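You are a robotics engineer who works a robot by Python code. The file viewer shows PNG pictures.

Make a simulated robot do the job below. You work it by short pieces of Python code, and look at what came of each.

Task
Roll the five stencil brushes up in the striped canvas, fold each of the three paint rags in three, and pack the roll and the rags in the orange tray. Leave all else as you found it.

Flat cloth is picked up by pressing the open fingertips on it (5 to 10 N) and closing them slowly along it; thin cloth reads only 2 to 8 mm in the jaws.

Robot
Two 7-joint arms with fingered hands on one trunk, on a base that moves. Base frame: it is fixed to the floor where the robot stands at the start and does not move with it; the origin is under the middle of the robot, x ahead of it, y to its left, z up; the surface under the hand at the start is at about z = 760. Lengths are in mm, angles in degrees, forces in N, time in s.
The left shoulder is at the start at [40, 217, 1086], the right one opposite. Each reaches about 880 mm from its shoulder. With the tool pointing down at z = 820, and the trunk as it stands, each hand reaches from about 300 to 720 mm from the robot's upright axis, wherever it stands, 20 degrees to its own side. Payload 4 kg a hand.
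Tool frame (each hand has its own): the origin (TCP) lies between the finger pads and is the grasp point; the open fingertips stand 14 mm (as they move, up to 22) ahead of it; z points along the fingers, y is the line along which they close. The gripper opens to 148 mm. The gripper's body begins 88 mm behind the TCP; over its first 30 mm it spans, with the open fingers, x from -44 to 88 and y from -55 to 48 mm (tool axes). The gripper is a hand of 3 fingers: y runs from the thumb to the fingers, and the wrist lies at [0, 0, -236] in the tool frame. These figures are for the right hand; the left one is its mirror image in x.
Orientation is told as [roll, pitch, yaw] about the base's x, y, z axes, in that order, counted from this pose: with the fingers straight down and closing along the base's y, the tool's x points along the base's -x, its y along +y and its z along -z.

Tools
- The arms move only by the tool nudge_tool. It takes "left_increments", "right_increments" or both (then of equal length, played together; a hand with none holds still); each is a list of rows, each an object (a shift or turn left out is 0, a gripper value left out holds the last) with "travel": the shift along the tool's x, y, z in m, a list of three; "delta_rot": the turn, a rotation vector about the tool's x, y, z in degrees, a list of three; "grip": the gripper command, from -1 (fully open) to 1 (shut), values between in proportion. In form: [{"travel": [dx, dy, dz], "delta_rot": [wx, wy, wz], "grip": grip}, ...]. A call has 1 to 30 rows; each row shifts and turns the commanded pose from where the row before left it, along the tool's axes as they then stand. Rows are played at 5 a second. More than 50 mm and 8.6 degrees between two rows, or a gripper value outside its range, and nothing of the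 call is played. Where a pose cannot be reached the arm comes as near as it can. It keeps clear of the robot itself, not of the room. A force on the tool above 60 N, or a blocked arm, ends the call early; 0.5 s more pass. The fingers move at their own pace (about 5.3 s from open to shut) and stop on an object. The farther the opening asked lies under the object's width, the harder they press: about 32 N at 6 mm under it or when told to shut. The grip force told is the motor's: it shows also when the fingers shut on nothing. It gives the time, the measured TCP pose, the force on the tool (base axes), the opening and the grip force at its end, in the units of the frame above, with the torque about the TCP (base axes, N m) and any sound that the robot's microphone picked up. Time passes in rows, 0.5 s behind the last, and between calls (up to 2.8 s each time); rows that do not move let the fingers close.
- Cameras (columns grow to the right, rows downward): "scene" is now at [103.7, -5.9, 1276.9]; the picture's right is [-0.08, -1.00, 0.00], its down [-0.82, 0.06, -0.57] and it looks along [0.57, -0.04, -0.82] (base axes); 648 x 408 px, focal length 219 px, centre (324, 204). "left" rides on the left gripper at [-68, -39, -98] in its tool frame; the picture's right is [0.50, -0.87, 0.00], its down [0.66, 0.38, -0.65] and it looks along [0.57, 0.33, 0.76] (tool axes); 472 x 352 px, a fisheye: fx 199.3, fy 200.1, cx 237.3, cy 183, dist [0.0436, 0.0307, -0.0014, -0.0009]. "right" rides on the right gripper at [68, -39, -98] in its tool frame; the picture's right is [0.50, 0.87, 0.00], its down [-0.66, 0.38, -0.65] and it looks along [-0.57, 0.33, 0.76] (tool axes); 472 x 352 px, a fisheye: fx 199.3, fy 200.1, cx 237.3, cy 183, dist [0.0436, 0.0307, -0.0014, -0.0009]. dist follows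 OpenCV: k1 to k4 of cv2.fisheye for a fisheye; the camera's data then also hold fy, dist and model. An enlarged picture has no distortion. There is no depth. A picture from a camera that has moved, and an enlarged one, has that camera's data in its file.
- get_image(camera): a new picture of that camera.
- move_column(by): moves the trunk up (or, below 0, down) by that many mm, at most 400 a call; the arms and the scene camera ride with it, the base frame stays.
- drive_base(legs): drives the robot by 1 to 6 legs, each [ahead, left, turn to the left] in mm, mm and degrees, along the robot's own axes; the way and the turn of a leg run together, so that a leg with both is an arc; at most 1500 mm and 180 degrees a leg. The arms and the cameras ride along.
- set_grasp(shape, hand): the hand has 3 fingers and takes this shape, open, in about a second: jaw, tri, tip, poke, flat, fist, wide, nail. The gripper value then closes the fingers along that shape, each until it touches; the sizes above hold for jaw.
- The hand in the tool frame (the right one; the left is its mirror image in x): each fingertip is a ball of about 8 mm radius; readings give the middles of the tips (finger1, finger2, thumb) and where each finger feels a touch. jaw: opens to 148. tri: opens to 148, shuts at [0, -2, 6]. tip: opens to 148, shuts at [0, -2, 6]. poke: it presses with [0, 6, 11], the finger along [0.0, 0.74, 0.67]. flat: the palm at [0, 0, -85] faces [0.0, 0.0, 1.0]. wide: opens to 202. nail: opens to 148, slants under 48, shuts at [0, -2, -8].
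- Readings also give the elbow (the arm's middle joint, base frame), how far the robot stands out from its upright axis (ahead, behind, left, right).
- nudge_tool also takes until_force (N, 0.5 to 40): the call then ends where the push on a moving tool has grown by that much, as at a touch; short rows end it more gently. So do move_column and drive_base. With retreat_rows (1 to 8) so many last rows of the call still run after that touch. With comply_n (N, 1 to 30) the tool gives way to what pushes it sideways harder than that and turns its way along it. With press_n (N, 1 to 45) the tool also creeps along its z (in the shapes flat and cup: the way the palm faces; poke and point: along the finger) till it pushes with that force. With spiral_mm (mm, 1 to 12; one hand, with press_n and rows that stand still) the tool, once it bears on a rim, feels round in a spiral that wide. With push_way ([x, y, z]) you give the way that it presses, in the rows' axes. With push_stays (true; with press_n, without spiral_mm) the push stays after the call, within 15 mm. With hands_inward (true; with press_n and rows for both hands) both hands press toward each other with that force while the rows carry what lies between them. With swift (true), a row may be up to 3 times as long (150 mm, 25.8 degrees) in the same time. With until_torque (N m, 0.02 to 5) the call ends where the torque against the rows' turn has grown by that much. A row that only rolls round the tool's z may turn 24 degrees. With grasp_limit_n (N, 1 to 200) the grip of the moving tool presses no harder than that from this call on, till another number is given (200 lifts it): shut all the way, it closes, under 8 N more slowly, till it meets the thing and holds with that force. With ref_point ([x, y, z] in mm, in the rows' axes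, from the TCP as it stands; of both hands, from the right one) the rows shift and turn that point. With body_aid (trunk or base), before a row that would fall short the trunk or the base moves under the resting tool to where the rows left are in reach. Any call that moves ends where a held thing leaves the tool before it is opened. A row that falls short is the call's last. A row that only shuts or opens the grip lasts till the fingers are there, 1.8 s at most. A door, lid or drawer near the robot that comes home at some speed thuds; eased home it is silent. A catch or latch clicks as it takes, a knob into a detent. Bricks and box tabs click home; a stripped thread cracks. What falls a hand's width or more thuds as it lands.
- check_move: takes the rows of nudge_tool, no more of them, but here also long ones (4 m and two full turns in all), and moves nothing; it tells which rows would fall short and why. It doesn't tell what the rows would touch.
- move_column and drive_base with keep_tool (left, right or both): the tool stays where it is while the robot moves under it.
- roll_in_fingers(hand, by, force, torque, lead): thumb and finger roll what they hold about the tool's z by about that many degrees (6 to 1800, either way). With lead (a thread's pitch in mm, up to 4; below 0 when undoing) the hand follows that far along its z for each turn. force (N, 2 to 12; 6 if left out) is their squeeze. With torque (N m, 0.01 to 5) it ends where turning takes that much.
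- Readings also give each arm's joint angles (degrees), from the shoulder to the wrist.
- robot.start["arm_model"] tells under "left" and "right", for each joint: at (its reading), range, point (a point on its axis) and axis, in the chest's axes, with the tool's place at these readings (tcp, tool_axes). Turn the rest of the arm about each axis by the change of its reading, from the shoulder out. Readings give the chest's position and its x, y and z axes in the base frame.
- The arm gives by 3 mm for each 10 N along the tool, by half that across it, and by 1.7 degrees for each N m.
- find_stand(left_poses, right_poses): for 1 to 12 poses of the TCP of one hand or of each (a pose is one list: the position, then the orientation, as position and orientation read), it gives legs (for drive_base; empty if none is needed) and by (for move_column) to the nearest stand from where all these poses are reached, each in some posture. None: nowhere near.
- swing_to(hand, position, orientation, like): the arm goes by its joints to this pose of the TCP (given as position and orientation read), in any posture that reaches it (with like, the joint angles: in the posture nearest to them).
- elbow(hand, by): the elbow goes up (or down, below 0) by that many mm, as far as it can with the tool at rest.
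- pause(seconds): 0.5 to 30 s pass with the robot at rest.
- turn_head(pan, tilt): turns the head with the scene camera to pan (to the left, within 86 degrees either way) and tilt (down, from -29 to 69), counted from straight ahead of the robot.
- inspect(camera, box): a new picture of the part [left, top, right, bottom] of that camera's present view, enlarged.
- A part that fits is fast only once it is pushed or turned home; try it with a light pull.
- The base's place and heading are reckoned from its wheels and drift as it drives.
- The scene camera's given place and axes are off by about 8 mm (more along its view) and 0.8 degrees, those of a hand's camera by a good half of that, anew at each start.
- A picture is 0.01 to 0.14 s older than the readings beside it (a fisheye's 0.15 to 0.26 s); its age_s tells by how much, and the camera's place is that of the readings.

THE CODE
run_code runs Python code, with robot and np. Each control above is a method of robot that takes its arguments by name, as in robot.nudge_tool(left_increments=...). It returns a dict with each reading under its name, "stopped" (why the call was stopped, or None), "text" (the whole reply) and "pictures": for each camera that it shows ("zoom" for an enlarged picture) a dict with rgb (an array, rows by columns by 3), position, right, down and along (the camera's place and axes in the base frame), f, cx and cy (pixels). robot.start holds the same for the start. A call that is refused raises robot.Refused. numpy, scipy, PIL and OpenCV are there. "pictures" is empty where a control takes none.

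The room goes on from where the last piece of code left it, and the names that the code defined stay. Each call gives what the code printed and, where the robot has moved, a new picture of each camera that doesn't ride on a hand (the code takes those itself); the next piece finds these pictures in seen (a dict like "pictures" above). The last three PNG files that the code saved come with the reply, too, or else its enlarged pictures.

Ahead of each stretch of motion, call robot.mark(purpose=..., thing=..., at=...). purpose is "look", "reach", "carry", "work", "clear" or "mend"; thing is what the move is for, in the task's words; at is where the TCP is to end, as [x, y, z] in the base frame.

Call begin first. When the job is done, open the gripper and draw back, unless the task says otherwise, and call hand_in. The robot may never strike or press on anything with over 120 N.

Request:
begin()

```text
The code runs in /workdir/runs/start0.
time_s: 0.0
left_position: [405.4, 200.8, 996.0]
left_orientation: [0.0, 0.0, 0.1]
left_contact_force: [0.0, 0.0, 0.0]
left_wrist_torque: [0.0, 0.0, 0.0]
left_width: 148.0
left_gripper_force: 0.0
left_shape: jaw
left_fingertips: [[-71.6, 40.4, 6.5], [71.3, 40.3, 6.1], [-0.7, -81.6, 5.5]]
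left_joint angles: [106.3, 45.3, -81.8, 118.1, -115.6, 127.0, -59.4]
left_elbow: [306.0, 455.0, 1168.0]
right_position: [470.1, -174.3, 961.1]
right_orientation: [0.0, 0.0, 0.0]
right_contact_force: [0.0, 0.0, 0.0]
right_wrist_torque: [0.0, 0.0, 0.0]
right_width: 148.0
right_gripper_force: 0.0
right_shape: jaw
right_fingertips: [[70.6, 40.5, 6.0], [-71.5, 40.8, 5.8], [0.2, -82.3, 6.2]]
right_joint angles: [98.8, 37.9, -81.2, 105.7, -124.5, 127.0, 114.3]
right_elbow: [342.0, -418.0, 1138.0]
trunk travel left (down, up): [-256.0, 250.0]
robot x, y, heading: [0.9, 0.8, -0.0]
stands out: [550.0, 280.0, 520.0, 480.0]
chest position: [4.8, 0.2, 1085.5]
chest axes: [[1.0, 0.0, -0.0045], [0.0, 1.0, -0.0002], [0.0045, 0.0002, 1.0]]
head pan, tilt: [-4.5, 54.9]
at 0 s; pictures: scene
```

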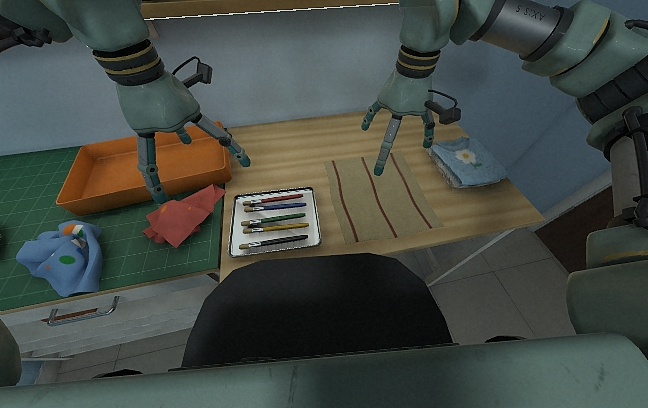

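```python
import json
from PIL import Image
print(robot.start.keys())
p=robot.start['pictures']['scene']
print({k:v for k,v in p.items() if k!='rgb'})
print(robot.start['arm_model'])
r=robot.inspect(camera='scene',box=[0,110,240,320]); Image.fromarray(r['pictures']['zoom']['rgb']).save('a.png'); print(r['text'])
r=robot.inspect(camera='scene',box=[200,130,440,280]); Image.fromarray(r['pictures']['zoom']['rgb']).save('b.png')
r=robot.inspect(camera='scene',box=[380,100,560,250]); Image.fromarray(r['pictures']['zoom']['rgb']).save('c.png')
print({k:v for k,v in r['pictures']['zoom'].items() if k!='rgb'}, r['pictures']['zoom']['rgb'].shape)
```

```text
dict_keys(['stopped', 'text', 'time_s', 'left_position', 'left_orientation', 'left_contact_force', 'left_wrist_torque', 'left_width', 'left_gripper_force', 'left_shape', 'left_fingertips', 'left_joint angles', 'left_elbow', 'right_position', 'right_orientation', 'right_contact_force', 'right_wrist_torque', 'right_width', 'right_gripper_force', 'right_shape', 'right_fingertips', 'right_joint angles', 'right_elbow', 'trunk travel left (down, up)', 'robot x, y, heading', 'stands out', 'chest position', 'chest axes', 'head pan, tilt', 'pictures', 'arm_model'])
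{'position': array([ 103.7,   -5.9, 1276.9]), 'right': array([-7.79e-02, -9.97e-01,  5.00e-04]), 'down': array([-0.8182,  0.0637, -0.5715]), 'along': array([ 0.5697, -0.0449, -0.8206]), 'f': 218.9, 'cx': 324.0, 'cy': 204.0, 'age_s': 0.024}
{'left': {'at': [106.26, 45.31, -81.77, 118.12, -115.58, 126.97, -59.37], 'range': [[-66.0, 170.0], [-23.0, 147.0], [-147.0, 147.0], [2.0, 144.0], [-164.0, 164.0], [-164.0, 164.0], [-172.0, 172.0]], 'point': [[35.2, 146.2, 1.0], [35.2, 216.4, 1.0], [109.0, 294.3, 22.9], [300.5, 455.1, 84.2], [348.8, 379.8, 112.3], [394.4, 200.5, 150.7], [394.9, 200.5, 95.7]], 'axis': [[0.0, -1.0, -0.0002], [-0.2843, -0.0002, 0.9587], [-0.6742, -0.7109, -0.2], [0.3789, -0.1005, -0.92], [-0.2414, 0.949, -0.203], [0.4355, 0.7457, 0.5043], [-0.0093, 0.0, 1.0]], 'slides': [False, False, False, False, False, False, False], 'tcp': [396.6, 200.5, -85.0], 'tool_axes': [[-1.0, -0.0014, -0.0093], [-0.0014, 1.0, 0.0], [0.0093, 0.0, -1.0]]}, 'right': {'at': [98.84, 37.93, -81.21, 105.69, -124.52, 127.0, 114.28], 'range': [[-66.0, 170.0], [-23.0, 147.0], [-147.0, 147.0], [2.0, 144.0], [-164.0, 164.0], [-164.0, 164.0], [-172.0, 172.0]], 'point': [[35.2, -146.6, 1.0], [35.2, -216.7, 0.9], [120.5, -284.1, 14.6], [336.9, -417.8, 53.9], [394.7, -347.8, 77.6], [459.6, -174.7, 116.2], [460.0, -174.6, 61.2]], 'axis': [[0.0, -1.0, -0.0002], [0.1581, 0.0002, -0.9874], [0.7788, -0.6148, 0.1246], [-0.249, -0.1207, 0.9609], [0.3436, 0.9166, 0.2042], [-0.352, 0.7896, -0.5027], [0.008, 0.0004, -1.0]], 'slides': [False, False, False, False, False, False, False], 'tcp': [461.5, -174.6, -119.5], 'tool_axes': [[-1.0, 0.0, -0.008], [0.0, 1.0, 0.0004], [0.008, 0.0004, -1.0]]}}
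1.94 times; it has an f, cx and cy of its own
{'position': array([ 103.7,   -5.9, 1276.9]), 'right': array([-7.79e-02, -9.97e-01,  5.00e-04]), 'down': array([-0.8182,  0.0637, -0.5715]), 'along': array([ 0.5697, -0.0449, -0.8206]), 'f': 595.5, 'cx': -73.1, 'cy': 282.9, 'age_s': 0.024} (408, 648, 3)
at 0 s; pictures: a.png, b.png, c.png
```

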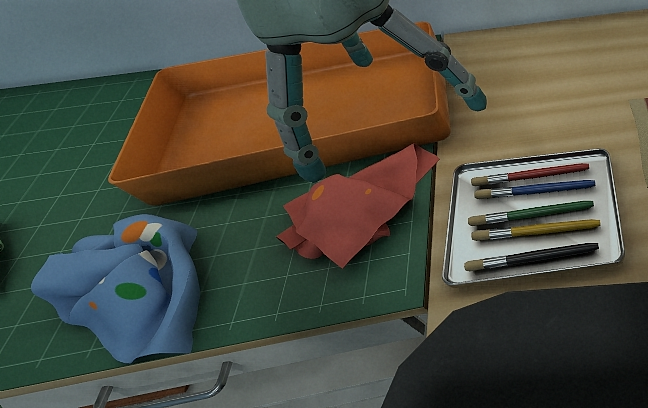

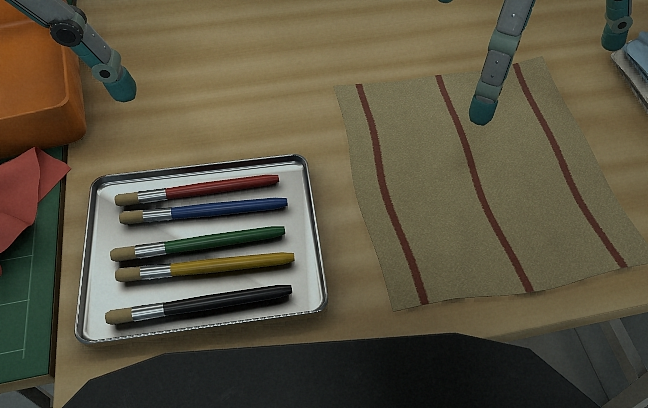

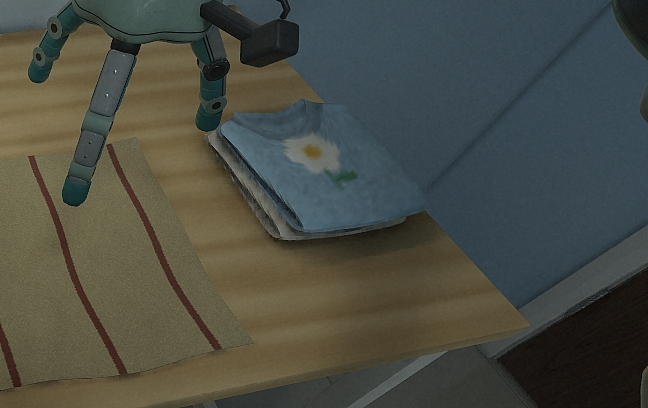

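```python
def sv(r,name,cam=None):
    ps=r['pictures']; k=cam or list(ps)[0]
    Image.fromarray(ps[k]['rgb']).save(name); return ps[k]
L0=sv(robot.get_image(camera='left'),'a.png')
R0=sv(robot.get_image(camera='right'),'b.png')
S0=robot.start['pictures']['scene']
robot.mark(purpose='look',thing='paint rags',at=[405,201,996])
r=robot.turn_head(pan=40,tilt=50)
print(r['text'])
```

```text
time_s: 1.5
left_position: [405.6, 201.2, 995.8]
left_orientation: [0.0, 0.0, 0.1]
left_contact_force: [0.1, 0.1, 0.2]
left_wrist_torque: [-0.01, 0.01, 0.01]
left_width: 148.0
left_gripper_force: 0.1
left_shape: jaw
left_fingertips: [[-71.6, 40.4, 6.5], [71.3, 40.3, 6.1], [-0.7, -81.6, 5.5]]
left_joint angles: [106.2, 45.3, -81.8, 118.1, -115.6, 127.0, -59.5]
left_elbow: [306.0, 455.0, 1168.0]
right_position: [470.2, -174.0, 960.9]
right_orientation: [0.0, 0.1, 0.0]
right_contact_force: [-0.1, 0.1, 0.2]
right_wrist_torque: [-0.02, -0.02, 0.0]
right_width: 148.0
right_gripper_force: 0.0
right_shape: jaw
right_fingertips: [[70.6, 40.5, 6.0], [-71.5, 40.8, 5.8], [0.2, -82.3, 6.2]]
right_joint angles: [98.8, 37.9, -81.2, 105.6, -124.5, 127.0, 114.2]
right_elbow: [342.0, -417.0, 1138.0]
trunk travel left (down, up): [-256.0, 250.0]
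robot x, y, heading: [0.9, 0.8, -0.0]
stands out: [550.0, 280.0, 520.0, 480.0]
chest position: [4.8, 0.2, 1085.5]
chest axes: [[1.0, 0.0, -0.0045], [0.0, 1.0, -0.0002], [0.0045, 0.0002, 1.0]]
head pan, tilt: [40.0, 50.0]
at 2 s; pictures: scene, a.png, b.png
```

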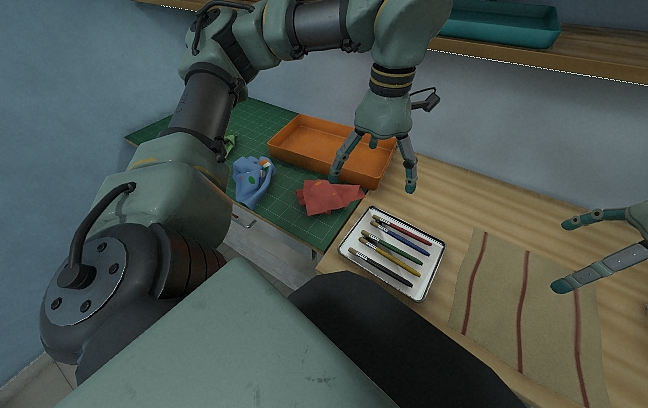

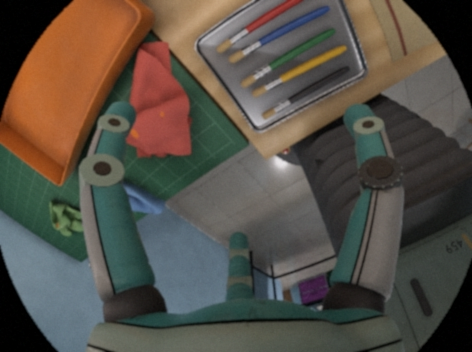

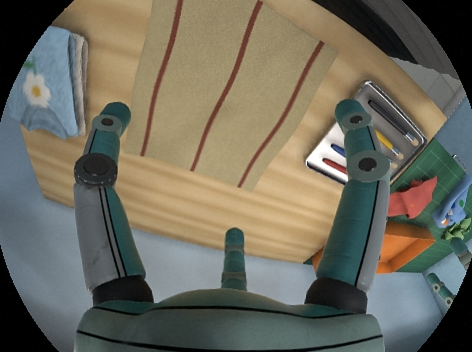

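```python
import cv2
from scipy.spatial.transform import Rotation as Rot
S1=seen['scene']
def ray(p,u,v):
    if 'dist' in p:
        K=np.array([[p['f'],0,p['cx']],[0,p.get('fy',p['f']),p['cy']],[0,0,1]])
        xy=cv2.fisheye.undistortPoints(np.array([[[u,v]]],float),K,np.array(p['dist'],float))[0,0]
    else: xy=[(u-p['cx'])/p['f'],(v-p['cy'])/p['f']]
    d=np.array(p['along'])+xy[0]*np.array(p['right'])+xy[1]*np.array(p['down'])
    return d/np.linalg.norm(d)
def hit(p,u,v,z=760):
    d=ray(p,u,v); o=np.array(p['position'],float)
    return o+d*(z-o[2])/d[2]
def proj(p,X):
    X=np.atleast_2d(np.array(X,float))-np.array(p['position'])
    x=X@np.array(p['right']);y=X@np.array(p['down']);z=X@np.array(p['along'])
    if 'dist' in p:
        r=np.hypot(x,y)+1e-9; th=np.arctan2(r,z); k=p['dist']
        td=th*(1+k[0]*th**2+k[1]*th**4+k[2]*th**6+k[3]*th**8)
        return np.stack([p['cx']+p['f']*td*x/r,p['cy']+p.get('fy',p['f'])*td*y/r],1)
    z=np.where(z<1,1e-3,z)
    return np.stack([p['cx']+p['f']*x/z,p['cy']+p['f']*y/z],1)
def ortho(p,x0,x1,y0,y1,z=760,s=1.0,grid=50,name=None,gain=1.0):
    # up = +x, left = +y
    H=int((x1-x0)*s);W=int((y1-y0)*s)
    vv,uu=np.mgrid[0:H,0:W]
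    X=np.stack([x1-vv/s,y1-uu/s,np.full(vv.shape,z)],-1).reshape(-1,3)
    uv=proj(p,X).reshape(H,W,2).astype(np.float32)
    im=cv2.remap(p['rgb'],uv[...,0],uv[...,1],cv2.INTER_CUBIC)
    im=np.clip(im.astype(float)*gain,0,255).astype(np.uint8)
    if grid:
        ov=im.copy()
        for x in range(int(np.ceil(x0/grid))*grid,int(x1)+1,grid):
            v=int(round((x1-x)*s)); cv2.line(ov,(0,v),(W,v),(255,255,255),1)
        for y in range(int(np.ceil(y0/grid))*grid,int(y1)+1,grid):
            u=int(round((y1-y)*s)); cv2.line(ov,(u,0),(u,H),(255,255,255),1)
        im=cv2.addWeighted(ov,0.25,im,0.75,0)
        for x in range(int(np.ceil(x0/grid))*grid,int(x1)+1,grid):
            v=int(round((x1-x)*s)); cv2.putText(im,str(x),(2,v-2),0,0.4,(255,255,0),1)
        for y in range(int(np.ceil(y0/grid))*grid,int(y1)+1,grid):
            u=int(round((y1-y)*s)); cv2.putText(im,str(y),(u+2,12),0,0.4,(255,255,0),1)
    if name: Image.fromarray(im).save(name)
    return im
def tri(ps,uvs):
    A=np.zeros((3,3));b=np.zeros(3)
    for p,uv in zip(ps,uvs):
        d=ray(p,*uv);M=np.eye(3)-np.outer(d,d);A+=M;b+=M@np.array(p['position'])
    X=np.linalg.solve(A,b)
    return X,[np.round(proj(p,X)[0]-uv,1) for p,uv in zip(ps,uvs)]
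print({k:v for k,v in L0.items() if k!='rgb'})
ortho(S0,200,800,-650,1000,s=0.9,grid=100,name='a.png',gain=1.3)
ortho(S1,200,900,-300,1300,s=0.9,grid=100,name='b.png',gain=1.3)
r=robot.inspect(camera='scene',box=[110,90,290,220]);Z=sv(r,'c.png')
```

```text
{'position': array([ 474. ,  161.6, 1094. ]), 'right': array([-4.982e-01, -8.670e-01, -4.000e-04]), 'down': array([-0.6572,  0.3774,  0.6525]), 'along': array([-0.5656,  0.3253, -0.7579]), 'f': 199.3, 'cx': 237.3, 'cy': 183.0, 'fy': 200.1, 'dist': array([ 0.0436,  0.0307, -0.0014, -0.0009]), 'model': 'fisheye', 'age_s': 0.219}
at 2 s; pictures: a.png, b.png, c.png
```

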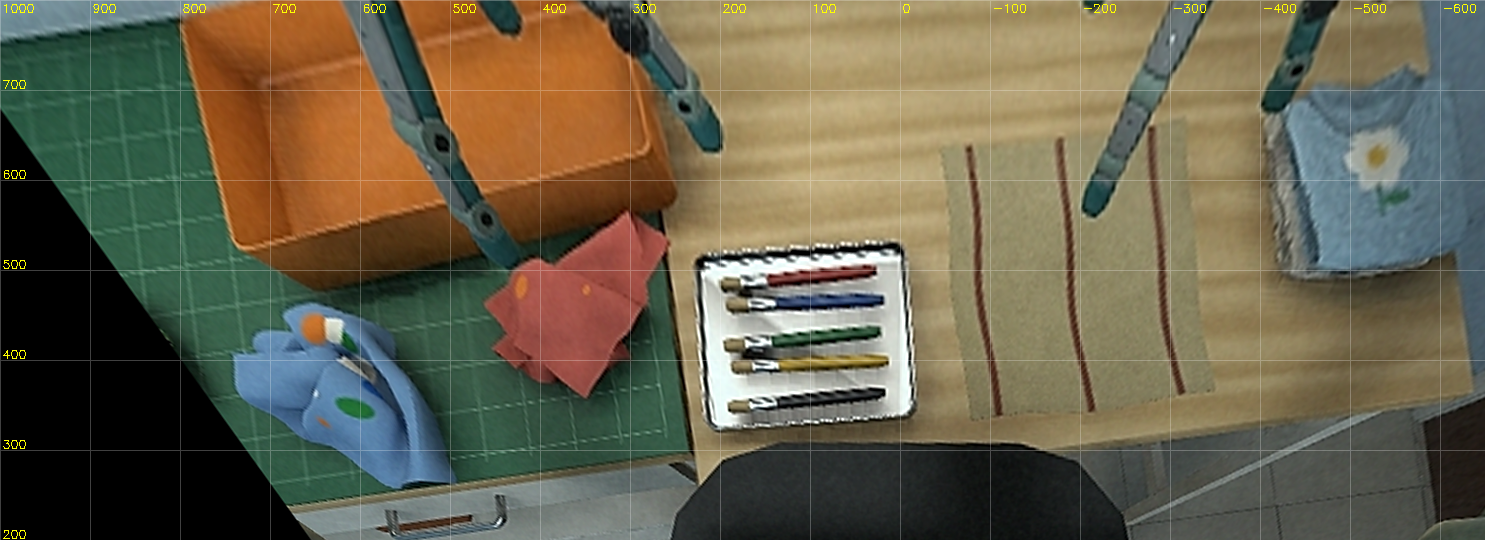

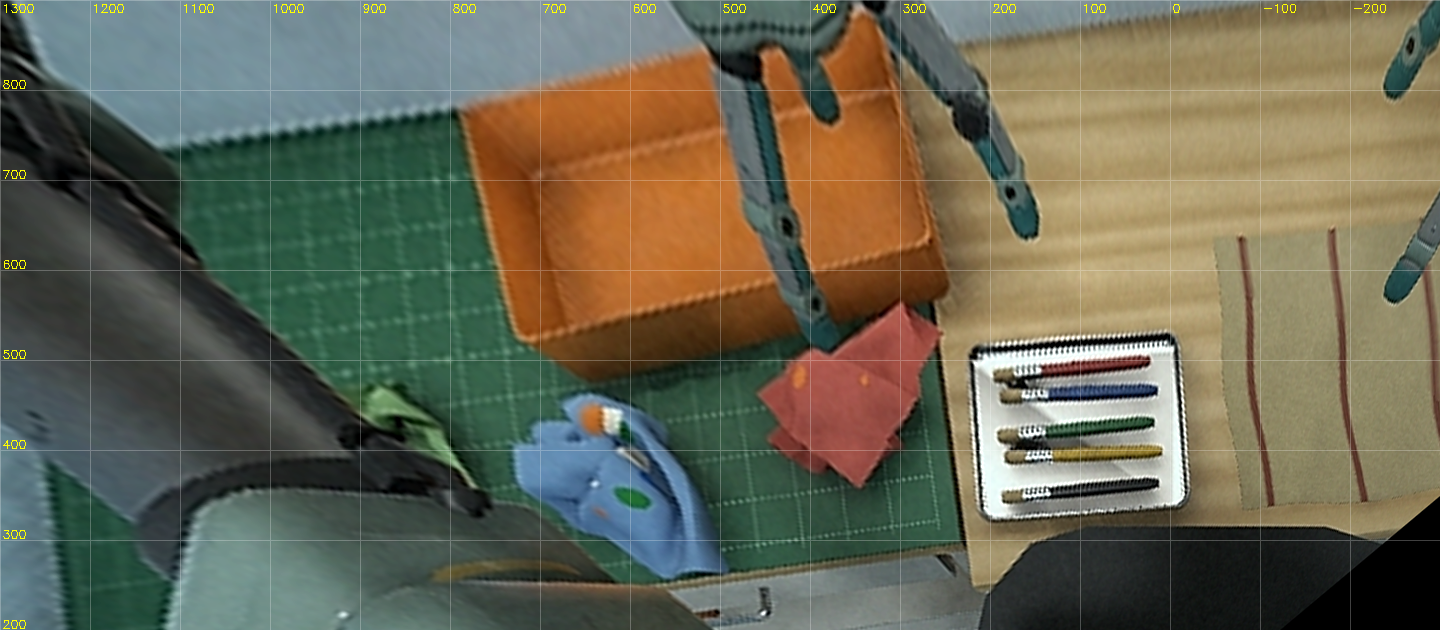

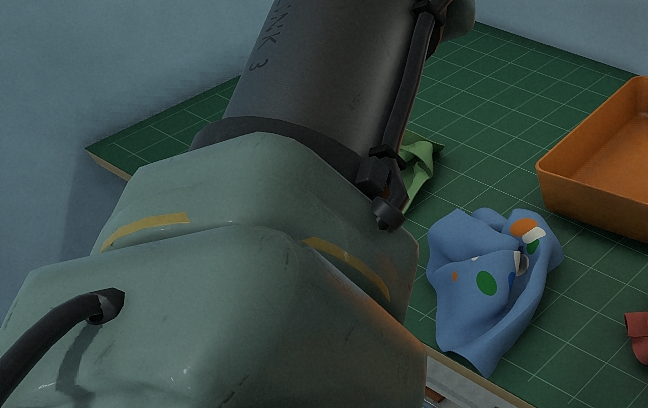

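```python
r=robot.inspect(camera='scene',box=[285,165,375,225]);Zr=sv(r,'a.png')
r=robot.inspect(camera='scene',box=[205,145,305,215]);Zb=sv(r,'b.png')
r=robot.inspect(camera='left',box=[20,170,130,260]);Zg=sv(r,'c.png')
```

```text
at 2 s; pictures: a.png, b.png, c.png
```

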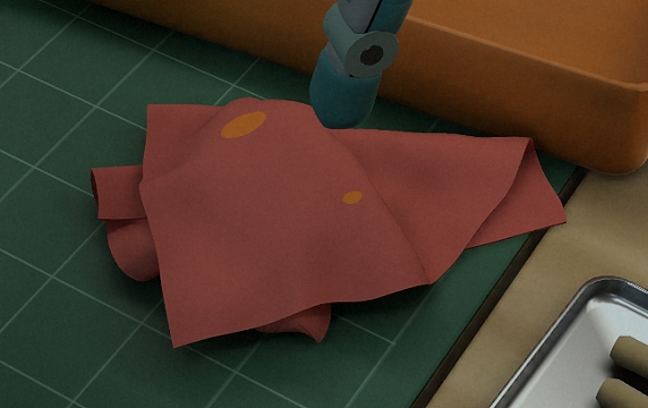

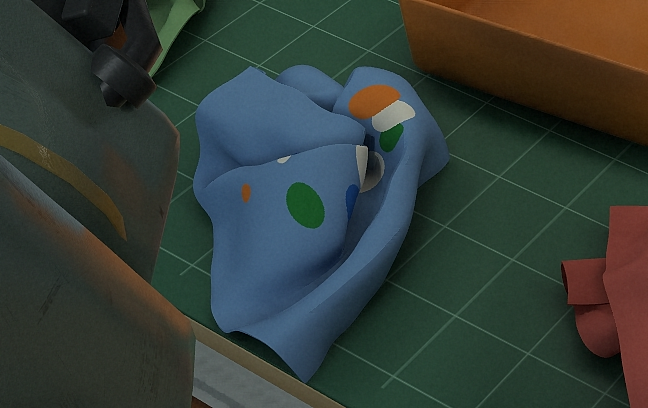

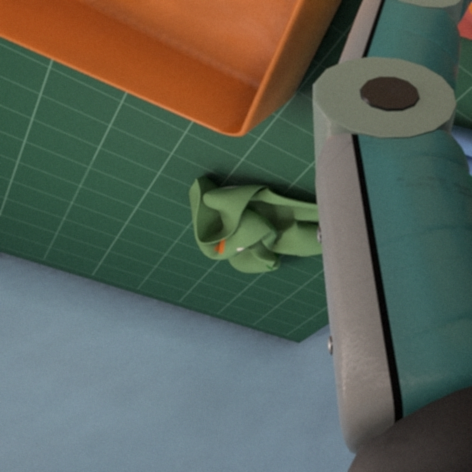

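```python
import time
def big(box=(0,0,648,408),k=3):
    l,t,rr,b=box; tw,th=648/k,408/k
    nx=int(np.ceil((rr-l)/(tw-2)));ny=int(np.ceil((b-t)/(th-2)))
    W=int((rr-l)*k);H=int((b-t)*k); out=np.zeros((H,W,3),np.uint8); P=None
    for j in range(ny):
        for i in range(nx):
            x0=min(l+i*(tw-2),648-tw); y0=min(t+j*(th-2),408-th)
            z=robot.inspect(camera='scene',box=[int(x0),int(y0),int(x0)+int(tw),int(y0)+int(th)])['pictures']['zoom']
            if P is None:
                P={kk:v for kk,v in z.items() if kk!='rgb'}; P['f']=218.9*k;P['cx']=(324-l)*k;P['cy']=(204-t)*k
            s=z['f']/P['f']
            M=np.array([[s,0,z['cx']-s*P['cx']+(s-1)*0.5],[0,s,z['cy']-s*P['cy']+(s-1)*0.5]])
            w=cv2.warpAffine(z['rgb'],M,(W,H),flags=cv2.INTER_LINEAR|cv2.WARP_INVERSE_MAP,borderMode=cv2.BORDER_REPLICATE)
            m=cv2.warpAffine(np.ones(z['rgb'].shape[:2],np.uint8),M,(W,H),flags=cv2.INTER_NEAREST|cv2.WARP_INVERSE_MAP)>0
            out[m]=w[m]
    P['rgb']=out; return P
t=time.time()
B1=big((200,80,648,408),3); print(time.time()-t)
Image.fromarray(B1['rgb']).save('a.png')
print({k:v for k,v in Zg.items() if k!='rgb'})
print({k:v for k,v in Zr.items() if k!='rgb'})
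```

```text
2.9696669578552246
{'position': array([ 474.3,  162. , 1093.6]), 'right': array([-4.981e-01, -8.671e-01,  3.000e-04]), 'down': array([-0.6565,  0.3774,  0.6531]), 'along': array([-0.5665,  0.3252, -0.7573]), 'f': 422.8, 'cx': 720.2, 'cy': 129.0, 'age_s': 0.239}
{'position': array([  89.9,   54.1, 1283.9]), 'right': array([ 0.6423, -0.7665, -0.0027]), 'down': array([-0.5898, -0.492 , -0.6404]), 'along': array([ 0.4895,  0.4129, -0.7681]), 'f': 1488.6, 'cx': 283.2, 'cy': 265.2, 'age_s': 0.043}
at 2 s; pictures: a.png
```

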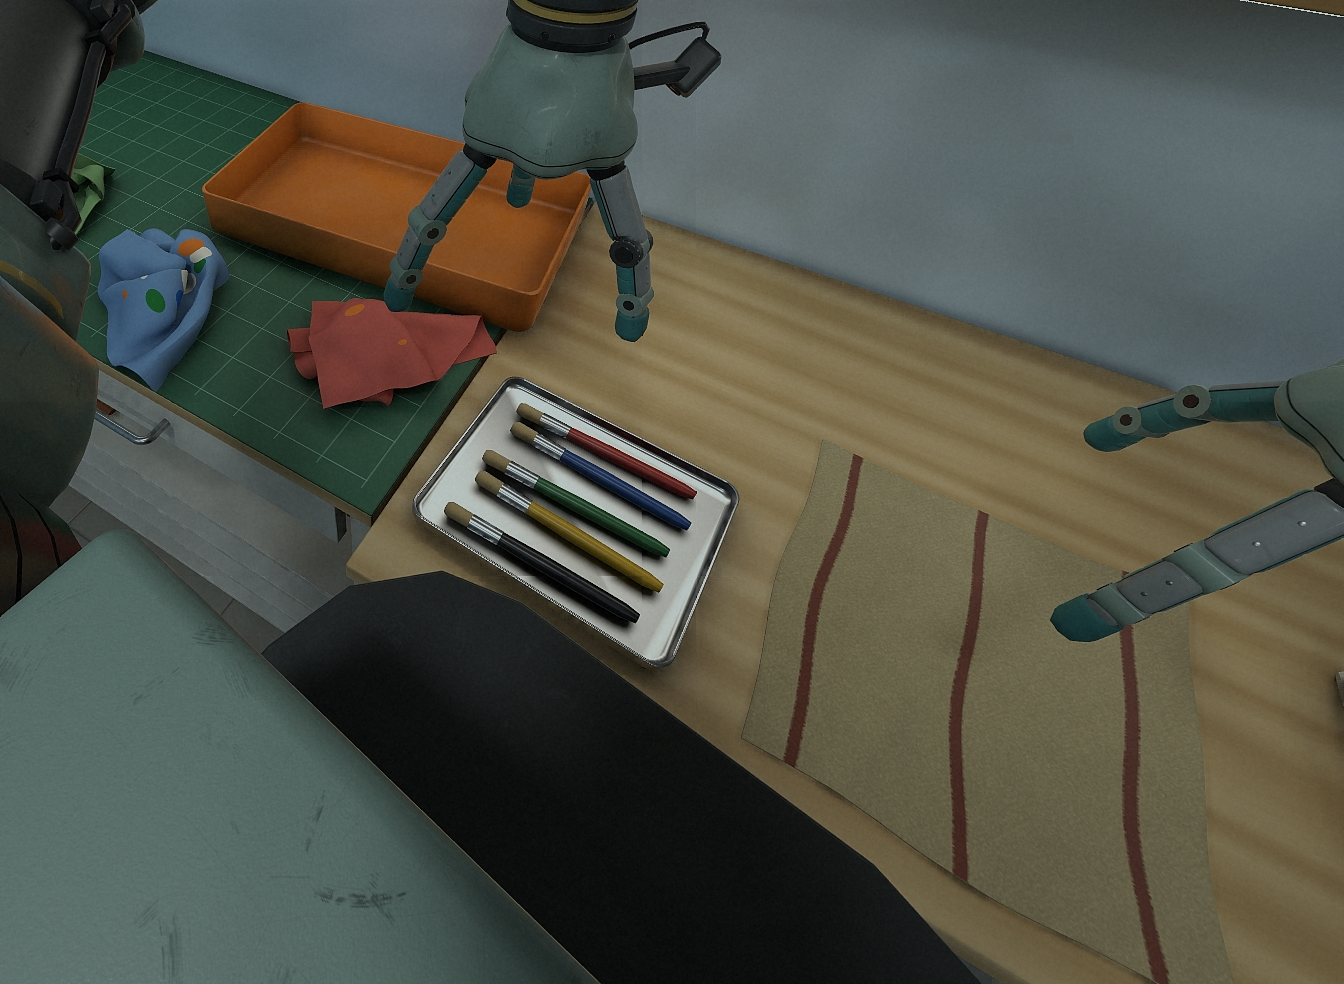

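```python
def hortho(cam,x0,x1,y0,y1,z=760,s=1.5,tile=90,grid=50,name=None,gain=1.0,fix=None,ret=False):
    base=robot.get_image(camera=cam)['pictures'][cam]
    if fix: base=fix(base)
    H=int((x1-x0)*s);W=int((y1-y0)*s)
    vv,uu=np.mgrid[0:H,0:W]
    X=np.stack([x1-vv/s,y1-uu/s,np.full(vv.shape,z)],-1).reshape(-1,3)
    uv=proj(base,X); hh,ww=base['rgb'].shape[:2]
    out=cv2.remap(base['rgb'],uv[:,0].reshape(H,W).astype(np.float32),uv[:,1].reshape(H,W).astype(np.float32),cv2.INTER_CUBIC)
    ok=(uv[:,0]>=0)&(uv[:,0]<ww)&(uv[:,1]>=0)&(uv[:,1]<hh)
    cell=(uv//tile).astype(int); zs=[]
    for c in np.unique(cell[ok],axis=0):
        m=ok&(cell[:,0]==c[0])&(cell[:,1]==c[1])
        if m.sum()<50: continue
        box=[max(0,int(c[0]*tile)-2),max(0,int(c[1]*tile)-2),min(ww,int((c[0]+1)*tile)+2),min(hh,int((c[1]+1)*tile)+2)]
        try: zz=robot.inspect(camera=cam,box=box)['pictures']['zoom']
        except Exception as e: continue
        if fix: zz=fix(zz)
        zs.append(zz)
        q=proj(zz,X).reshape(H,W,2).astype(np.float32); h2,w2=zz['rgb'].shape[:2]
        im=cv2.remap(zz['rgb'],q[...,0],q[...,1],cv2.INTER_LINEAR)
        mm=m.reshape(H,W)&(q[...,0]>=0)&(q[...,0]<w2-1)&(q[...,1]>=0)&(q[...,1]<h2-1)
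        out[mm]=im[mm]
    out=np.clip(out*float(gain),0,255).astype(np.uint8)
    im=addgrid(out,x0,x1,y0,y1,s,grid) if grid else out
    if name: Image.fromarray(im).save(name)
    return (out,zs,base) if ret else out
def addgrid(im,x0,x1,y0,y1,s,grid):
    H,W=im.shape[:2]; ov=im.copy()
    xs=range(int(np.ceil(x0/grid))*grid,int(x1)+1,grid); ys=range(int(np.ceil(y0/grid))*grid,int(y1)+1,grid)
    for x in xs: v=int(round((x1-x)*s)); cv2.line(ov,(0,v),(W,v),(255,255,255),1)
    for y in ys: u=int(round((y1-y)*s)); cv2.line(ov,(u,0),(u,H),(255,255,255),1)
    im=cv2.addWeighted(ov,0.25,im,0.75,0)
    for x in xs: v=int(round((x1-x)*s)); cv2.putText(im,str(x),(2,v-2),0,0.4,(255,255,0),1)
    for y in ys: u=int(round((y1-y)*s)); cv2.putText(im,str(y),(u+2,12),0,0.4,(255,255,0),1)
    return im
oS=ortho(B1,250,700,-400,450,s=1.6,name='a.png',gain=1.4)
oL,zL,bL=hortho('left',250,700,-400,450,s=1.6,name='b.png',ret=True)
oR,zR,bR=hortho('right',250,700,-400,450,s=1.6,name='c.png',ret=True)
```

```text
at 2 s; pictures: a.png, b.png, c.png
```

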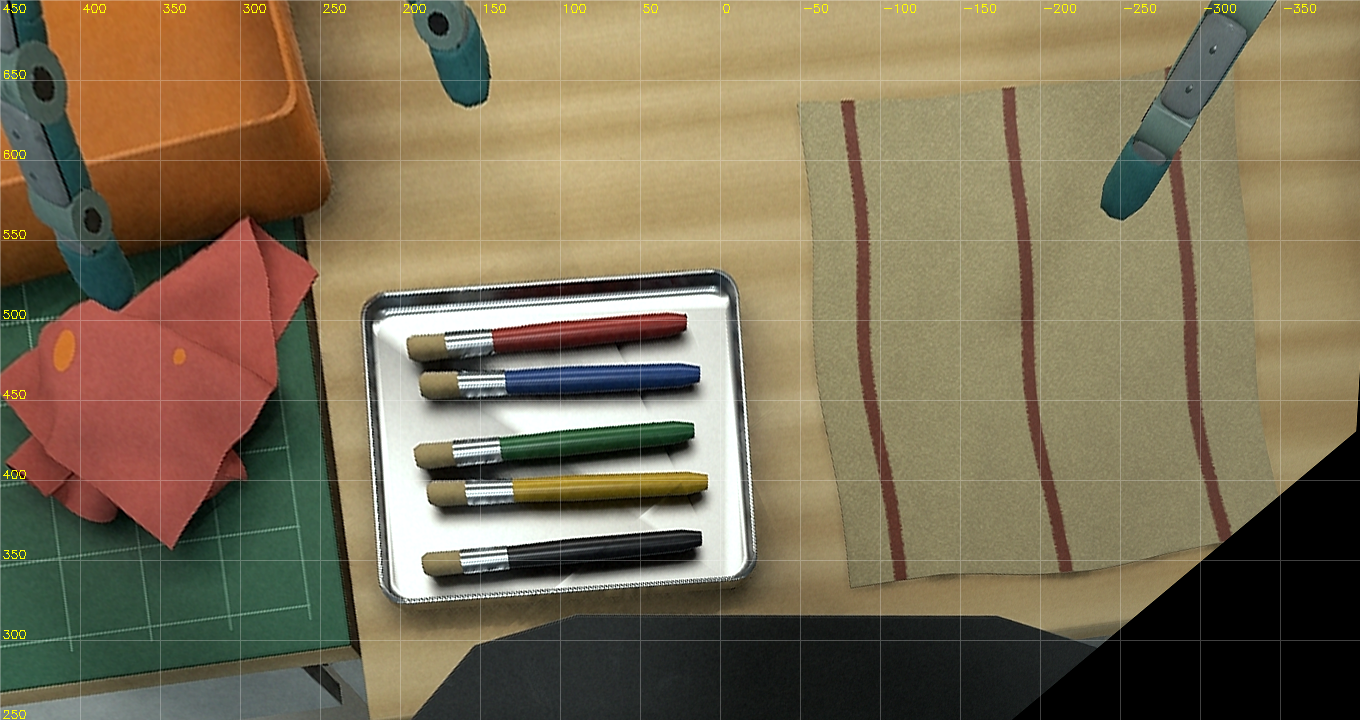

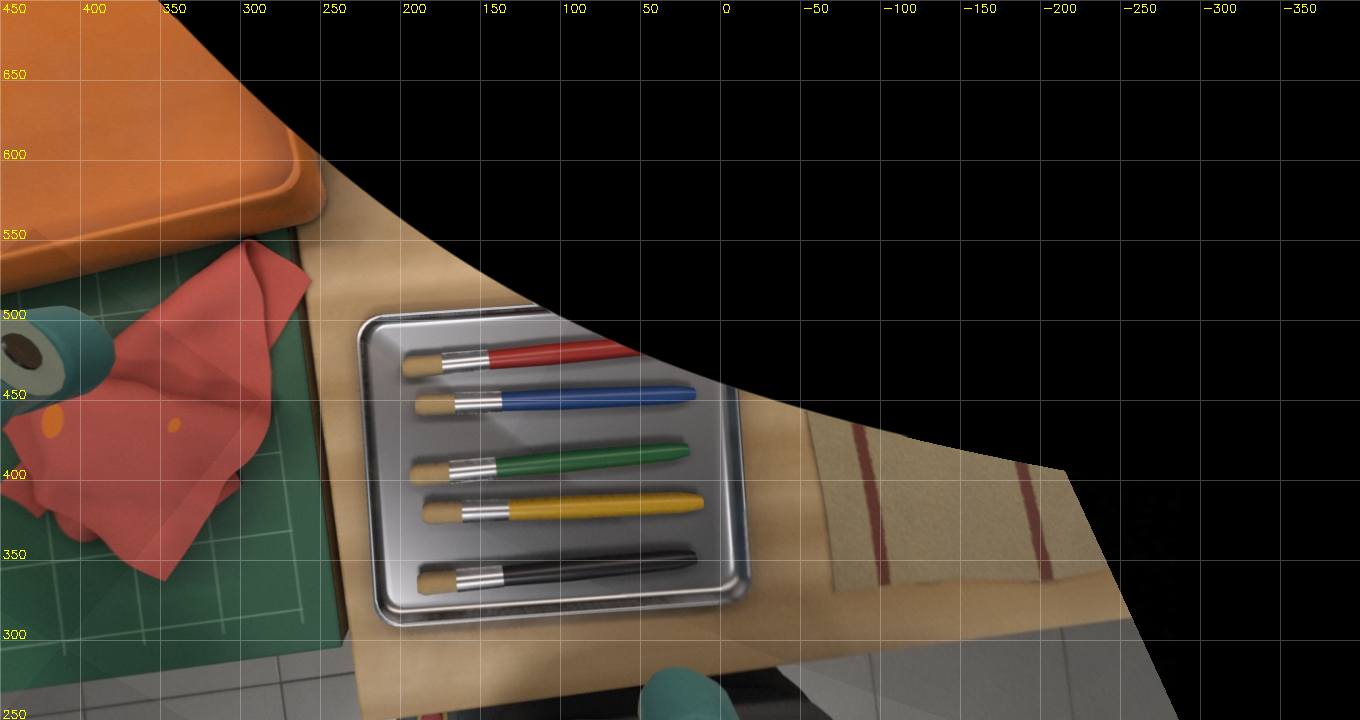

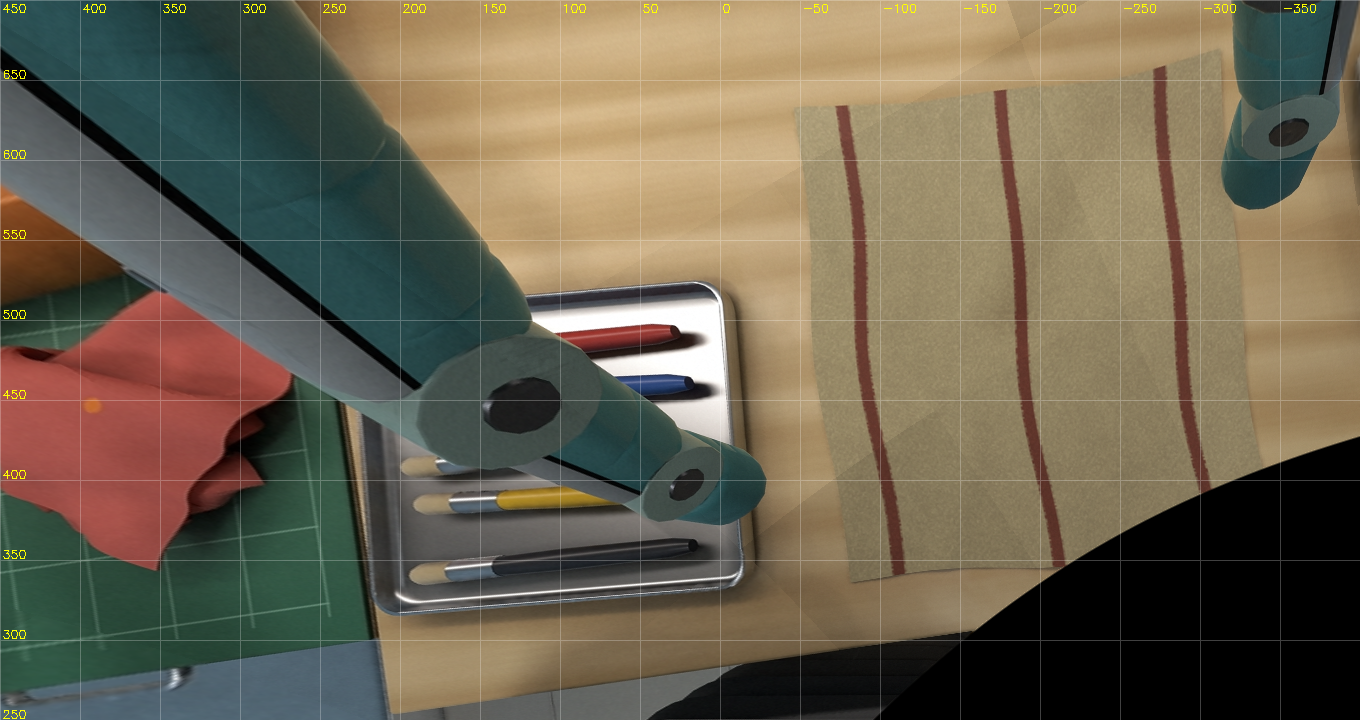

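```python
R0m=np.diag([-1.,1,-1])
def o2R(o): return Rot.from_euler('xyz',o,degrees=True).as_matrix()@R0m
def R2o(R): return Rot.from_matrix(R@R0m.T).as_euler('xyz',degrees=True)
st=robot.pause(seconds=0.5)
def tips(st,h):
    R=o2R(st[h+'_orientation']); return np.array(st[h+'_position'])+np.array(st[h+'_fingertips'])@R.T
def crop_tip(cam,X,half=22,fix=None):
    base=robot.get_image(camera=cam)['pictures'][cam]
    u,v=proj(base,X)[0]
    z=robot.inspect(camera=cam,box=[int(u-half),int(v-half),int(u+half),int(v+half)])['pictures']['zoom']
    zz=fix(z) if fix else z
    im=np.ascontiguousarray(z['rgb']).copy()
    d=np.array(X)-zz['position']; d/=np.linalg.norm(d); a=np.cross(d,[0.3,0.2,1]);a/=np.linalg.norm(a);b=np.cross(d,a)
    pts=proj(zz,[X+8*(np.cos(t)*a+np.sin(t)*b) for t in np.linspace(0,6.28,40)])
    for q in pts: cv2.circle(im,(int(q[0]),int(q[1])),1,(255,0,0),-1)
    c=proj(zz,X)[0]; cv2.circle(im,(int(c[0]),int(c[1])),2,(255,255,0),-1)
    return im,z,c
rowsI=[];TZ={}
for h in ['left','right']:
    ims=[]
    for i,X in enumerate(tips(st,h)):
        im,z,c=crop_tip(h,X); ims.append(im); TZ[h,i]=(z,X); print(h,i,c.round(1),im.shape,z['f'])
    rowsI.append(np.hstack(ims))
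Image.fromarray(np.vstack(rowsI)).save('a.png')
im=B1['rgb'].copy()
for h in ['left','right']:
    for X in tips(st,h):
        c=proj(B1,X)[0]; print(c.round(1)); cv2.circle(im,(int(c[0]),int(c[1])),int(8*B1['f']/np.dot(X-B1['position'],B1['along'])),(255,0,0),1)
Image.fromarray(im).save('b.png')
```

```text
left 0 [259.1 259.5] (472, 472, 3) 1359.1
left 1 [237.9 232. ] (472, 472, 3) 1760.8
left 2 [214.4 254. ] (472, 472, 3) 1363.8
right 0 [220.5 255.2] (472, 472, 3) 1373.2
right 1 [243.5 235.4] (472, 472, 3) 1760.8
right 2 [258.2 255.9] (472, 472, 3) 1356.7
[512.7 196.2]
[394.  297.7]
[620.  322.2]
[1062.6  613.7]
[1091.9  432.2]
[1392.6  666.5]
at 2 s; pictures: scene, a.png, b.png
```

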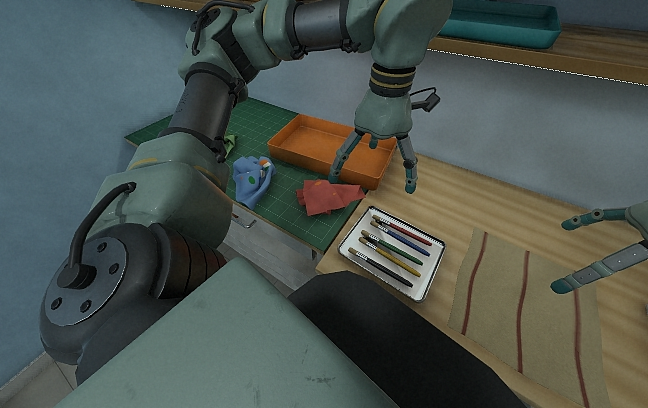

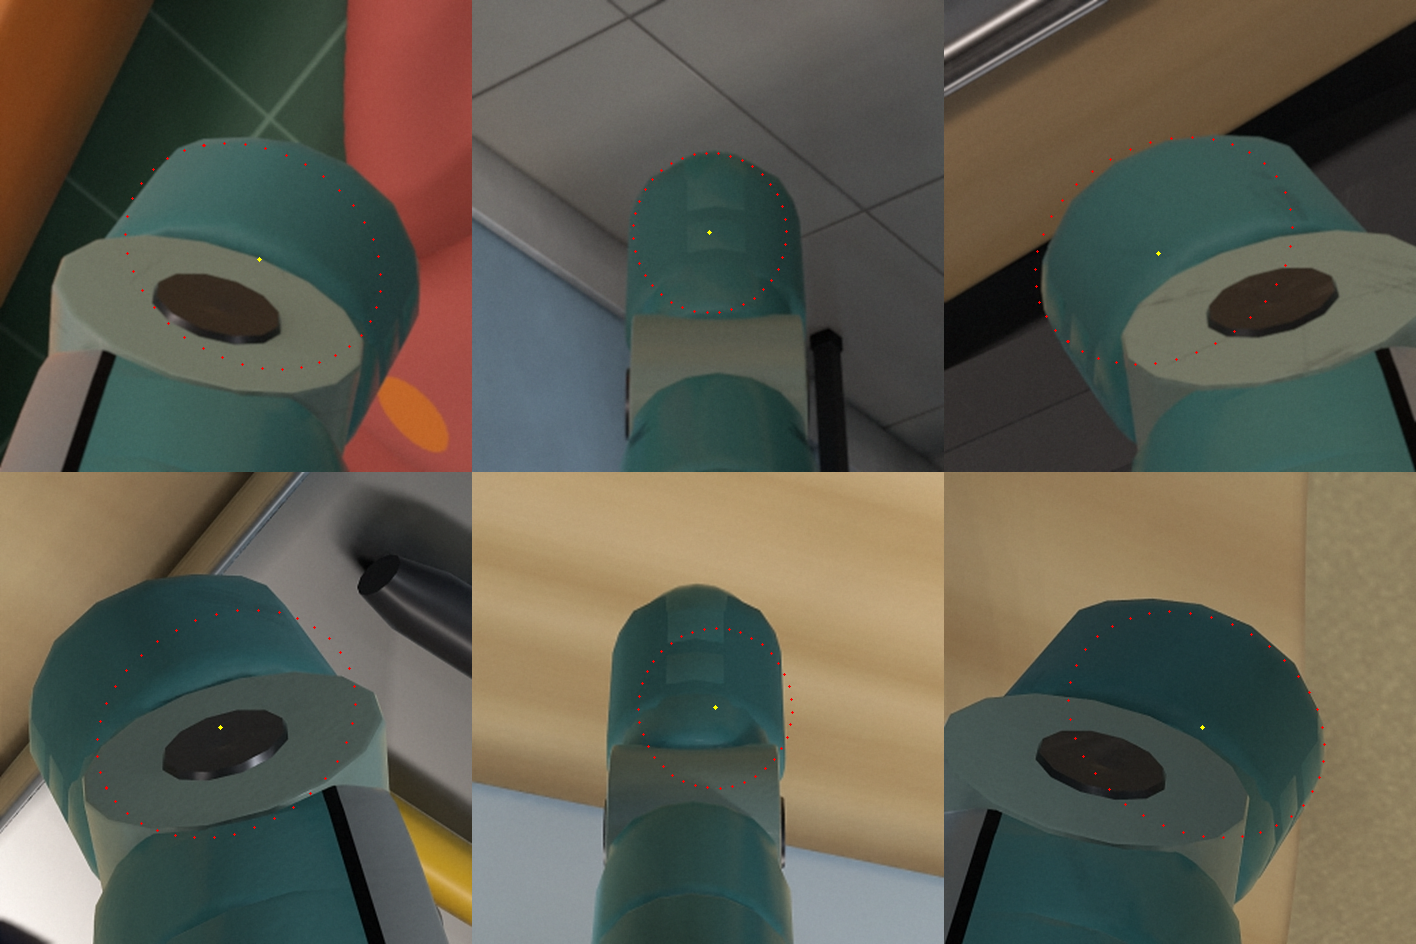

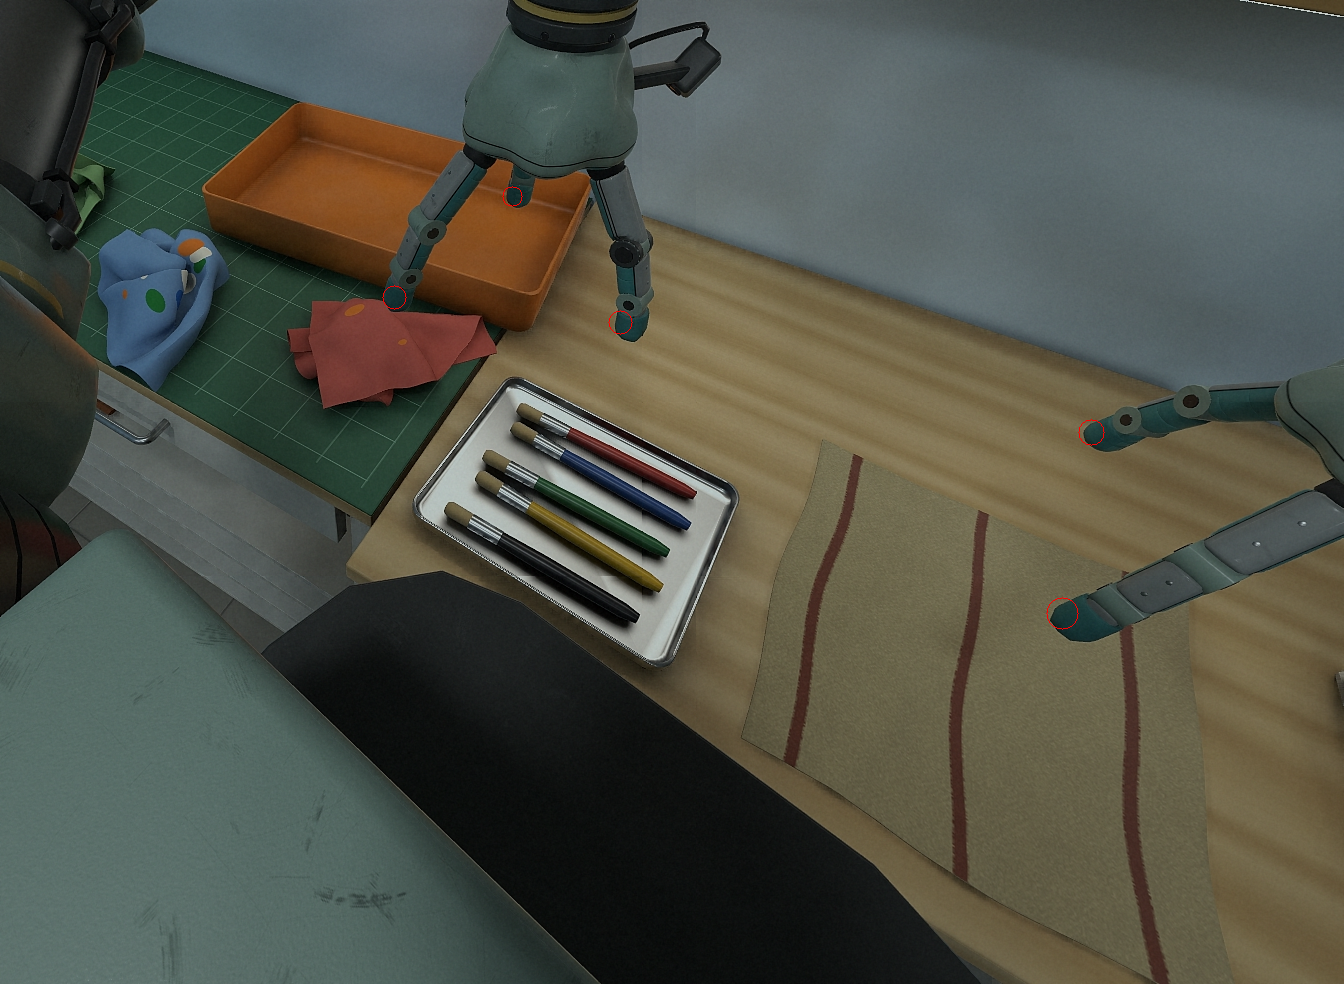

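```python
from scipy.optimize import least_squares
def corr(p,c):
    A=np.stack([p['right'],p['down'],p['along']],1)
    A2=A@Rot.from_rotvec(np.radians(c[3:6])).as_matrix()
    q=dict(p); q['position']=np.array(p['position'])+A@c[:3]; q['right'],q['down'],q['along']=A2[:,0],A2[:,1],A2[:,2]
    return q
def camdir(p,X):
    A=np.stack([p['right'],p['down'],p['along']],1); d=A.T@(np.array(X,float)-p['position']); return d/np.linalg.norm(d)
def g(u,v): return np.array([700-v/1.6,450-u/1.6,760])
F=[((850,587),(834,592),(850,582)),((900,579),(885,585),(899,574)),((1066,571),(1047,580),(1059,566)),
((797,102),None,(794,108)),((847,100),None,(842,106)),((1008,88),None,(1000,91)),
((310,605),(302,609),(328,603)),((230,616),(222,620),(252,614)),((172,548),(165,580),(157,570)),((179,356),(174,425),(93,406)),
((701,539),(696,558),(694,545)),((699,373),(695,394),(690,383)),((686,322),None,(676,331)),((318,274),(311,281),None),((247,479),(240,488),(263,483))]
cams=[('scene',B1),('left',bL),('right',bR)]
OBS=[]  # (cam, pic, dir in cam frame, point index or fixed X, sigma rad)
for i,f in enumerate(F):
    for (n,p),uv in zip(cams,f):
        if uv: OBS.append((n,p,camdir(p,g(*uv)),i,0.002))
for (h,i),uv in {('left',0):(280,262),('left',1):(243,238),('left',2):(236,259),('right',0):(168,227),('right',1):(225,199),('right',2):(241,251)}.items():
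    z,X=TZ[h,i]; OBS.append((h,z,camdir(z,z['position']+ray(z,*uv)),X,0.005))
TT=list(tips(st,'left'))+list(tips(st,'right'))
for X,uv in zip(TT,[(518,195),(398,296),(631,324),(1072,621),(1101,434)]):
    OBS.append(('scene',B1,camdir(B1,B1['position']+ray(B1,*uv)),X,0.004))
P0=[g(*f[0]) for f in F]
FLAT=[0,1,2,3,4,5]
def solve():
    idx={'scene':0,'left':1,'right':2}
    def res(x):
        C=x[:18].reshape(3,6);zt=x[18];P=x[19:].reshape(-1,3); r=[]
        for n,p,d,k,sg in OBS:
            X=P[k] if isinstance(k,int) else k
            r+=list((camdir(corr(p,C[idx[n]]),X)-d)/sg)
        r+=list(C[0]/[5,5,8,.5,.5,.5])+list(C[1]/[3,3,4,.3,.3,.3])+list(C[2]/[3,3,4,.3,.3,.3])
        r+=[(P[i][2]-zt)/1.0 for i in FLAT]
        return np.array(r)
    s=least_squares(res,np.r_[np.zeros(18),760,np.ravel(P0)],loss='soft_l1')
    return s
s=solve(); C=s.x[:18].reshape(3,6); print(C.round(2),s.x[18],s.cost); print(s.x[19:].reshape(-1,3).round(1))
CAL={'scene':C[0],'left':C[1],'right':C[2]}
fS=lambda p:corr(p,CAL['scene']); fL=lambda p:corr(p,CAL['left']); fR=lambda p:corr(p,CAL['right'])
FIX={'scene':fS,'left':fL,'right':fR}
```

```text
[[-1.2   0.24  5.09  0.07 -0.21 -0.12]
 [-2.34  0.65 -0.33  0.49  0.43 -0.25]
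 [ 2.01  2.32 -2.57  0.03  0.15  0.5 ]] 759.5755746833103 10.71467796390857
[[ 333.6  -74.8  759.2]
 [ 338.5 -106.2  759.5]
 [ 343.2 -208.   760. ]
 [ 634.2  -41.4  759.6]
 [ 635.1  -72.   759.7]
 [ 643.5 -172.1  759.6]
 [ 321.5  259.9  759.4]
 [ 314.4  309.6  759.3]
 [ 346.7  335.2  778.1]
 [ 441.3  316.4  805.7]
 [ 358.5   17.5  768.6]
 [ 458.5   18.9  769.2]
 [ 490.8   27.6  768.5]
 [ 526.6  256.   759.8]
 [ 397.7  298.1  762. ]]
at 2 s; pictures: none, as the robot has not moved
```

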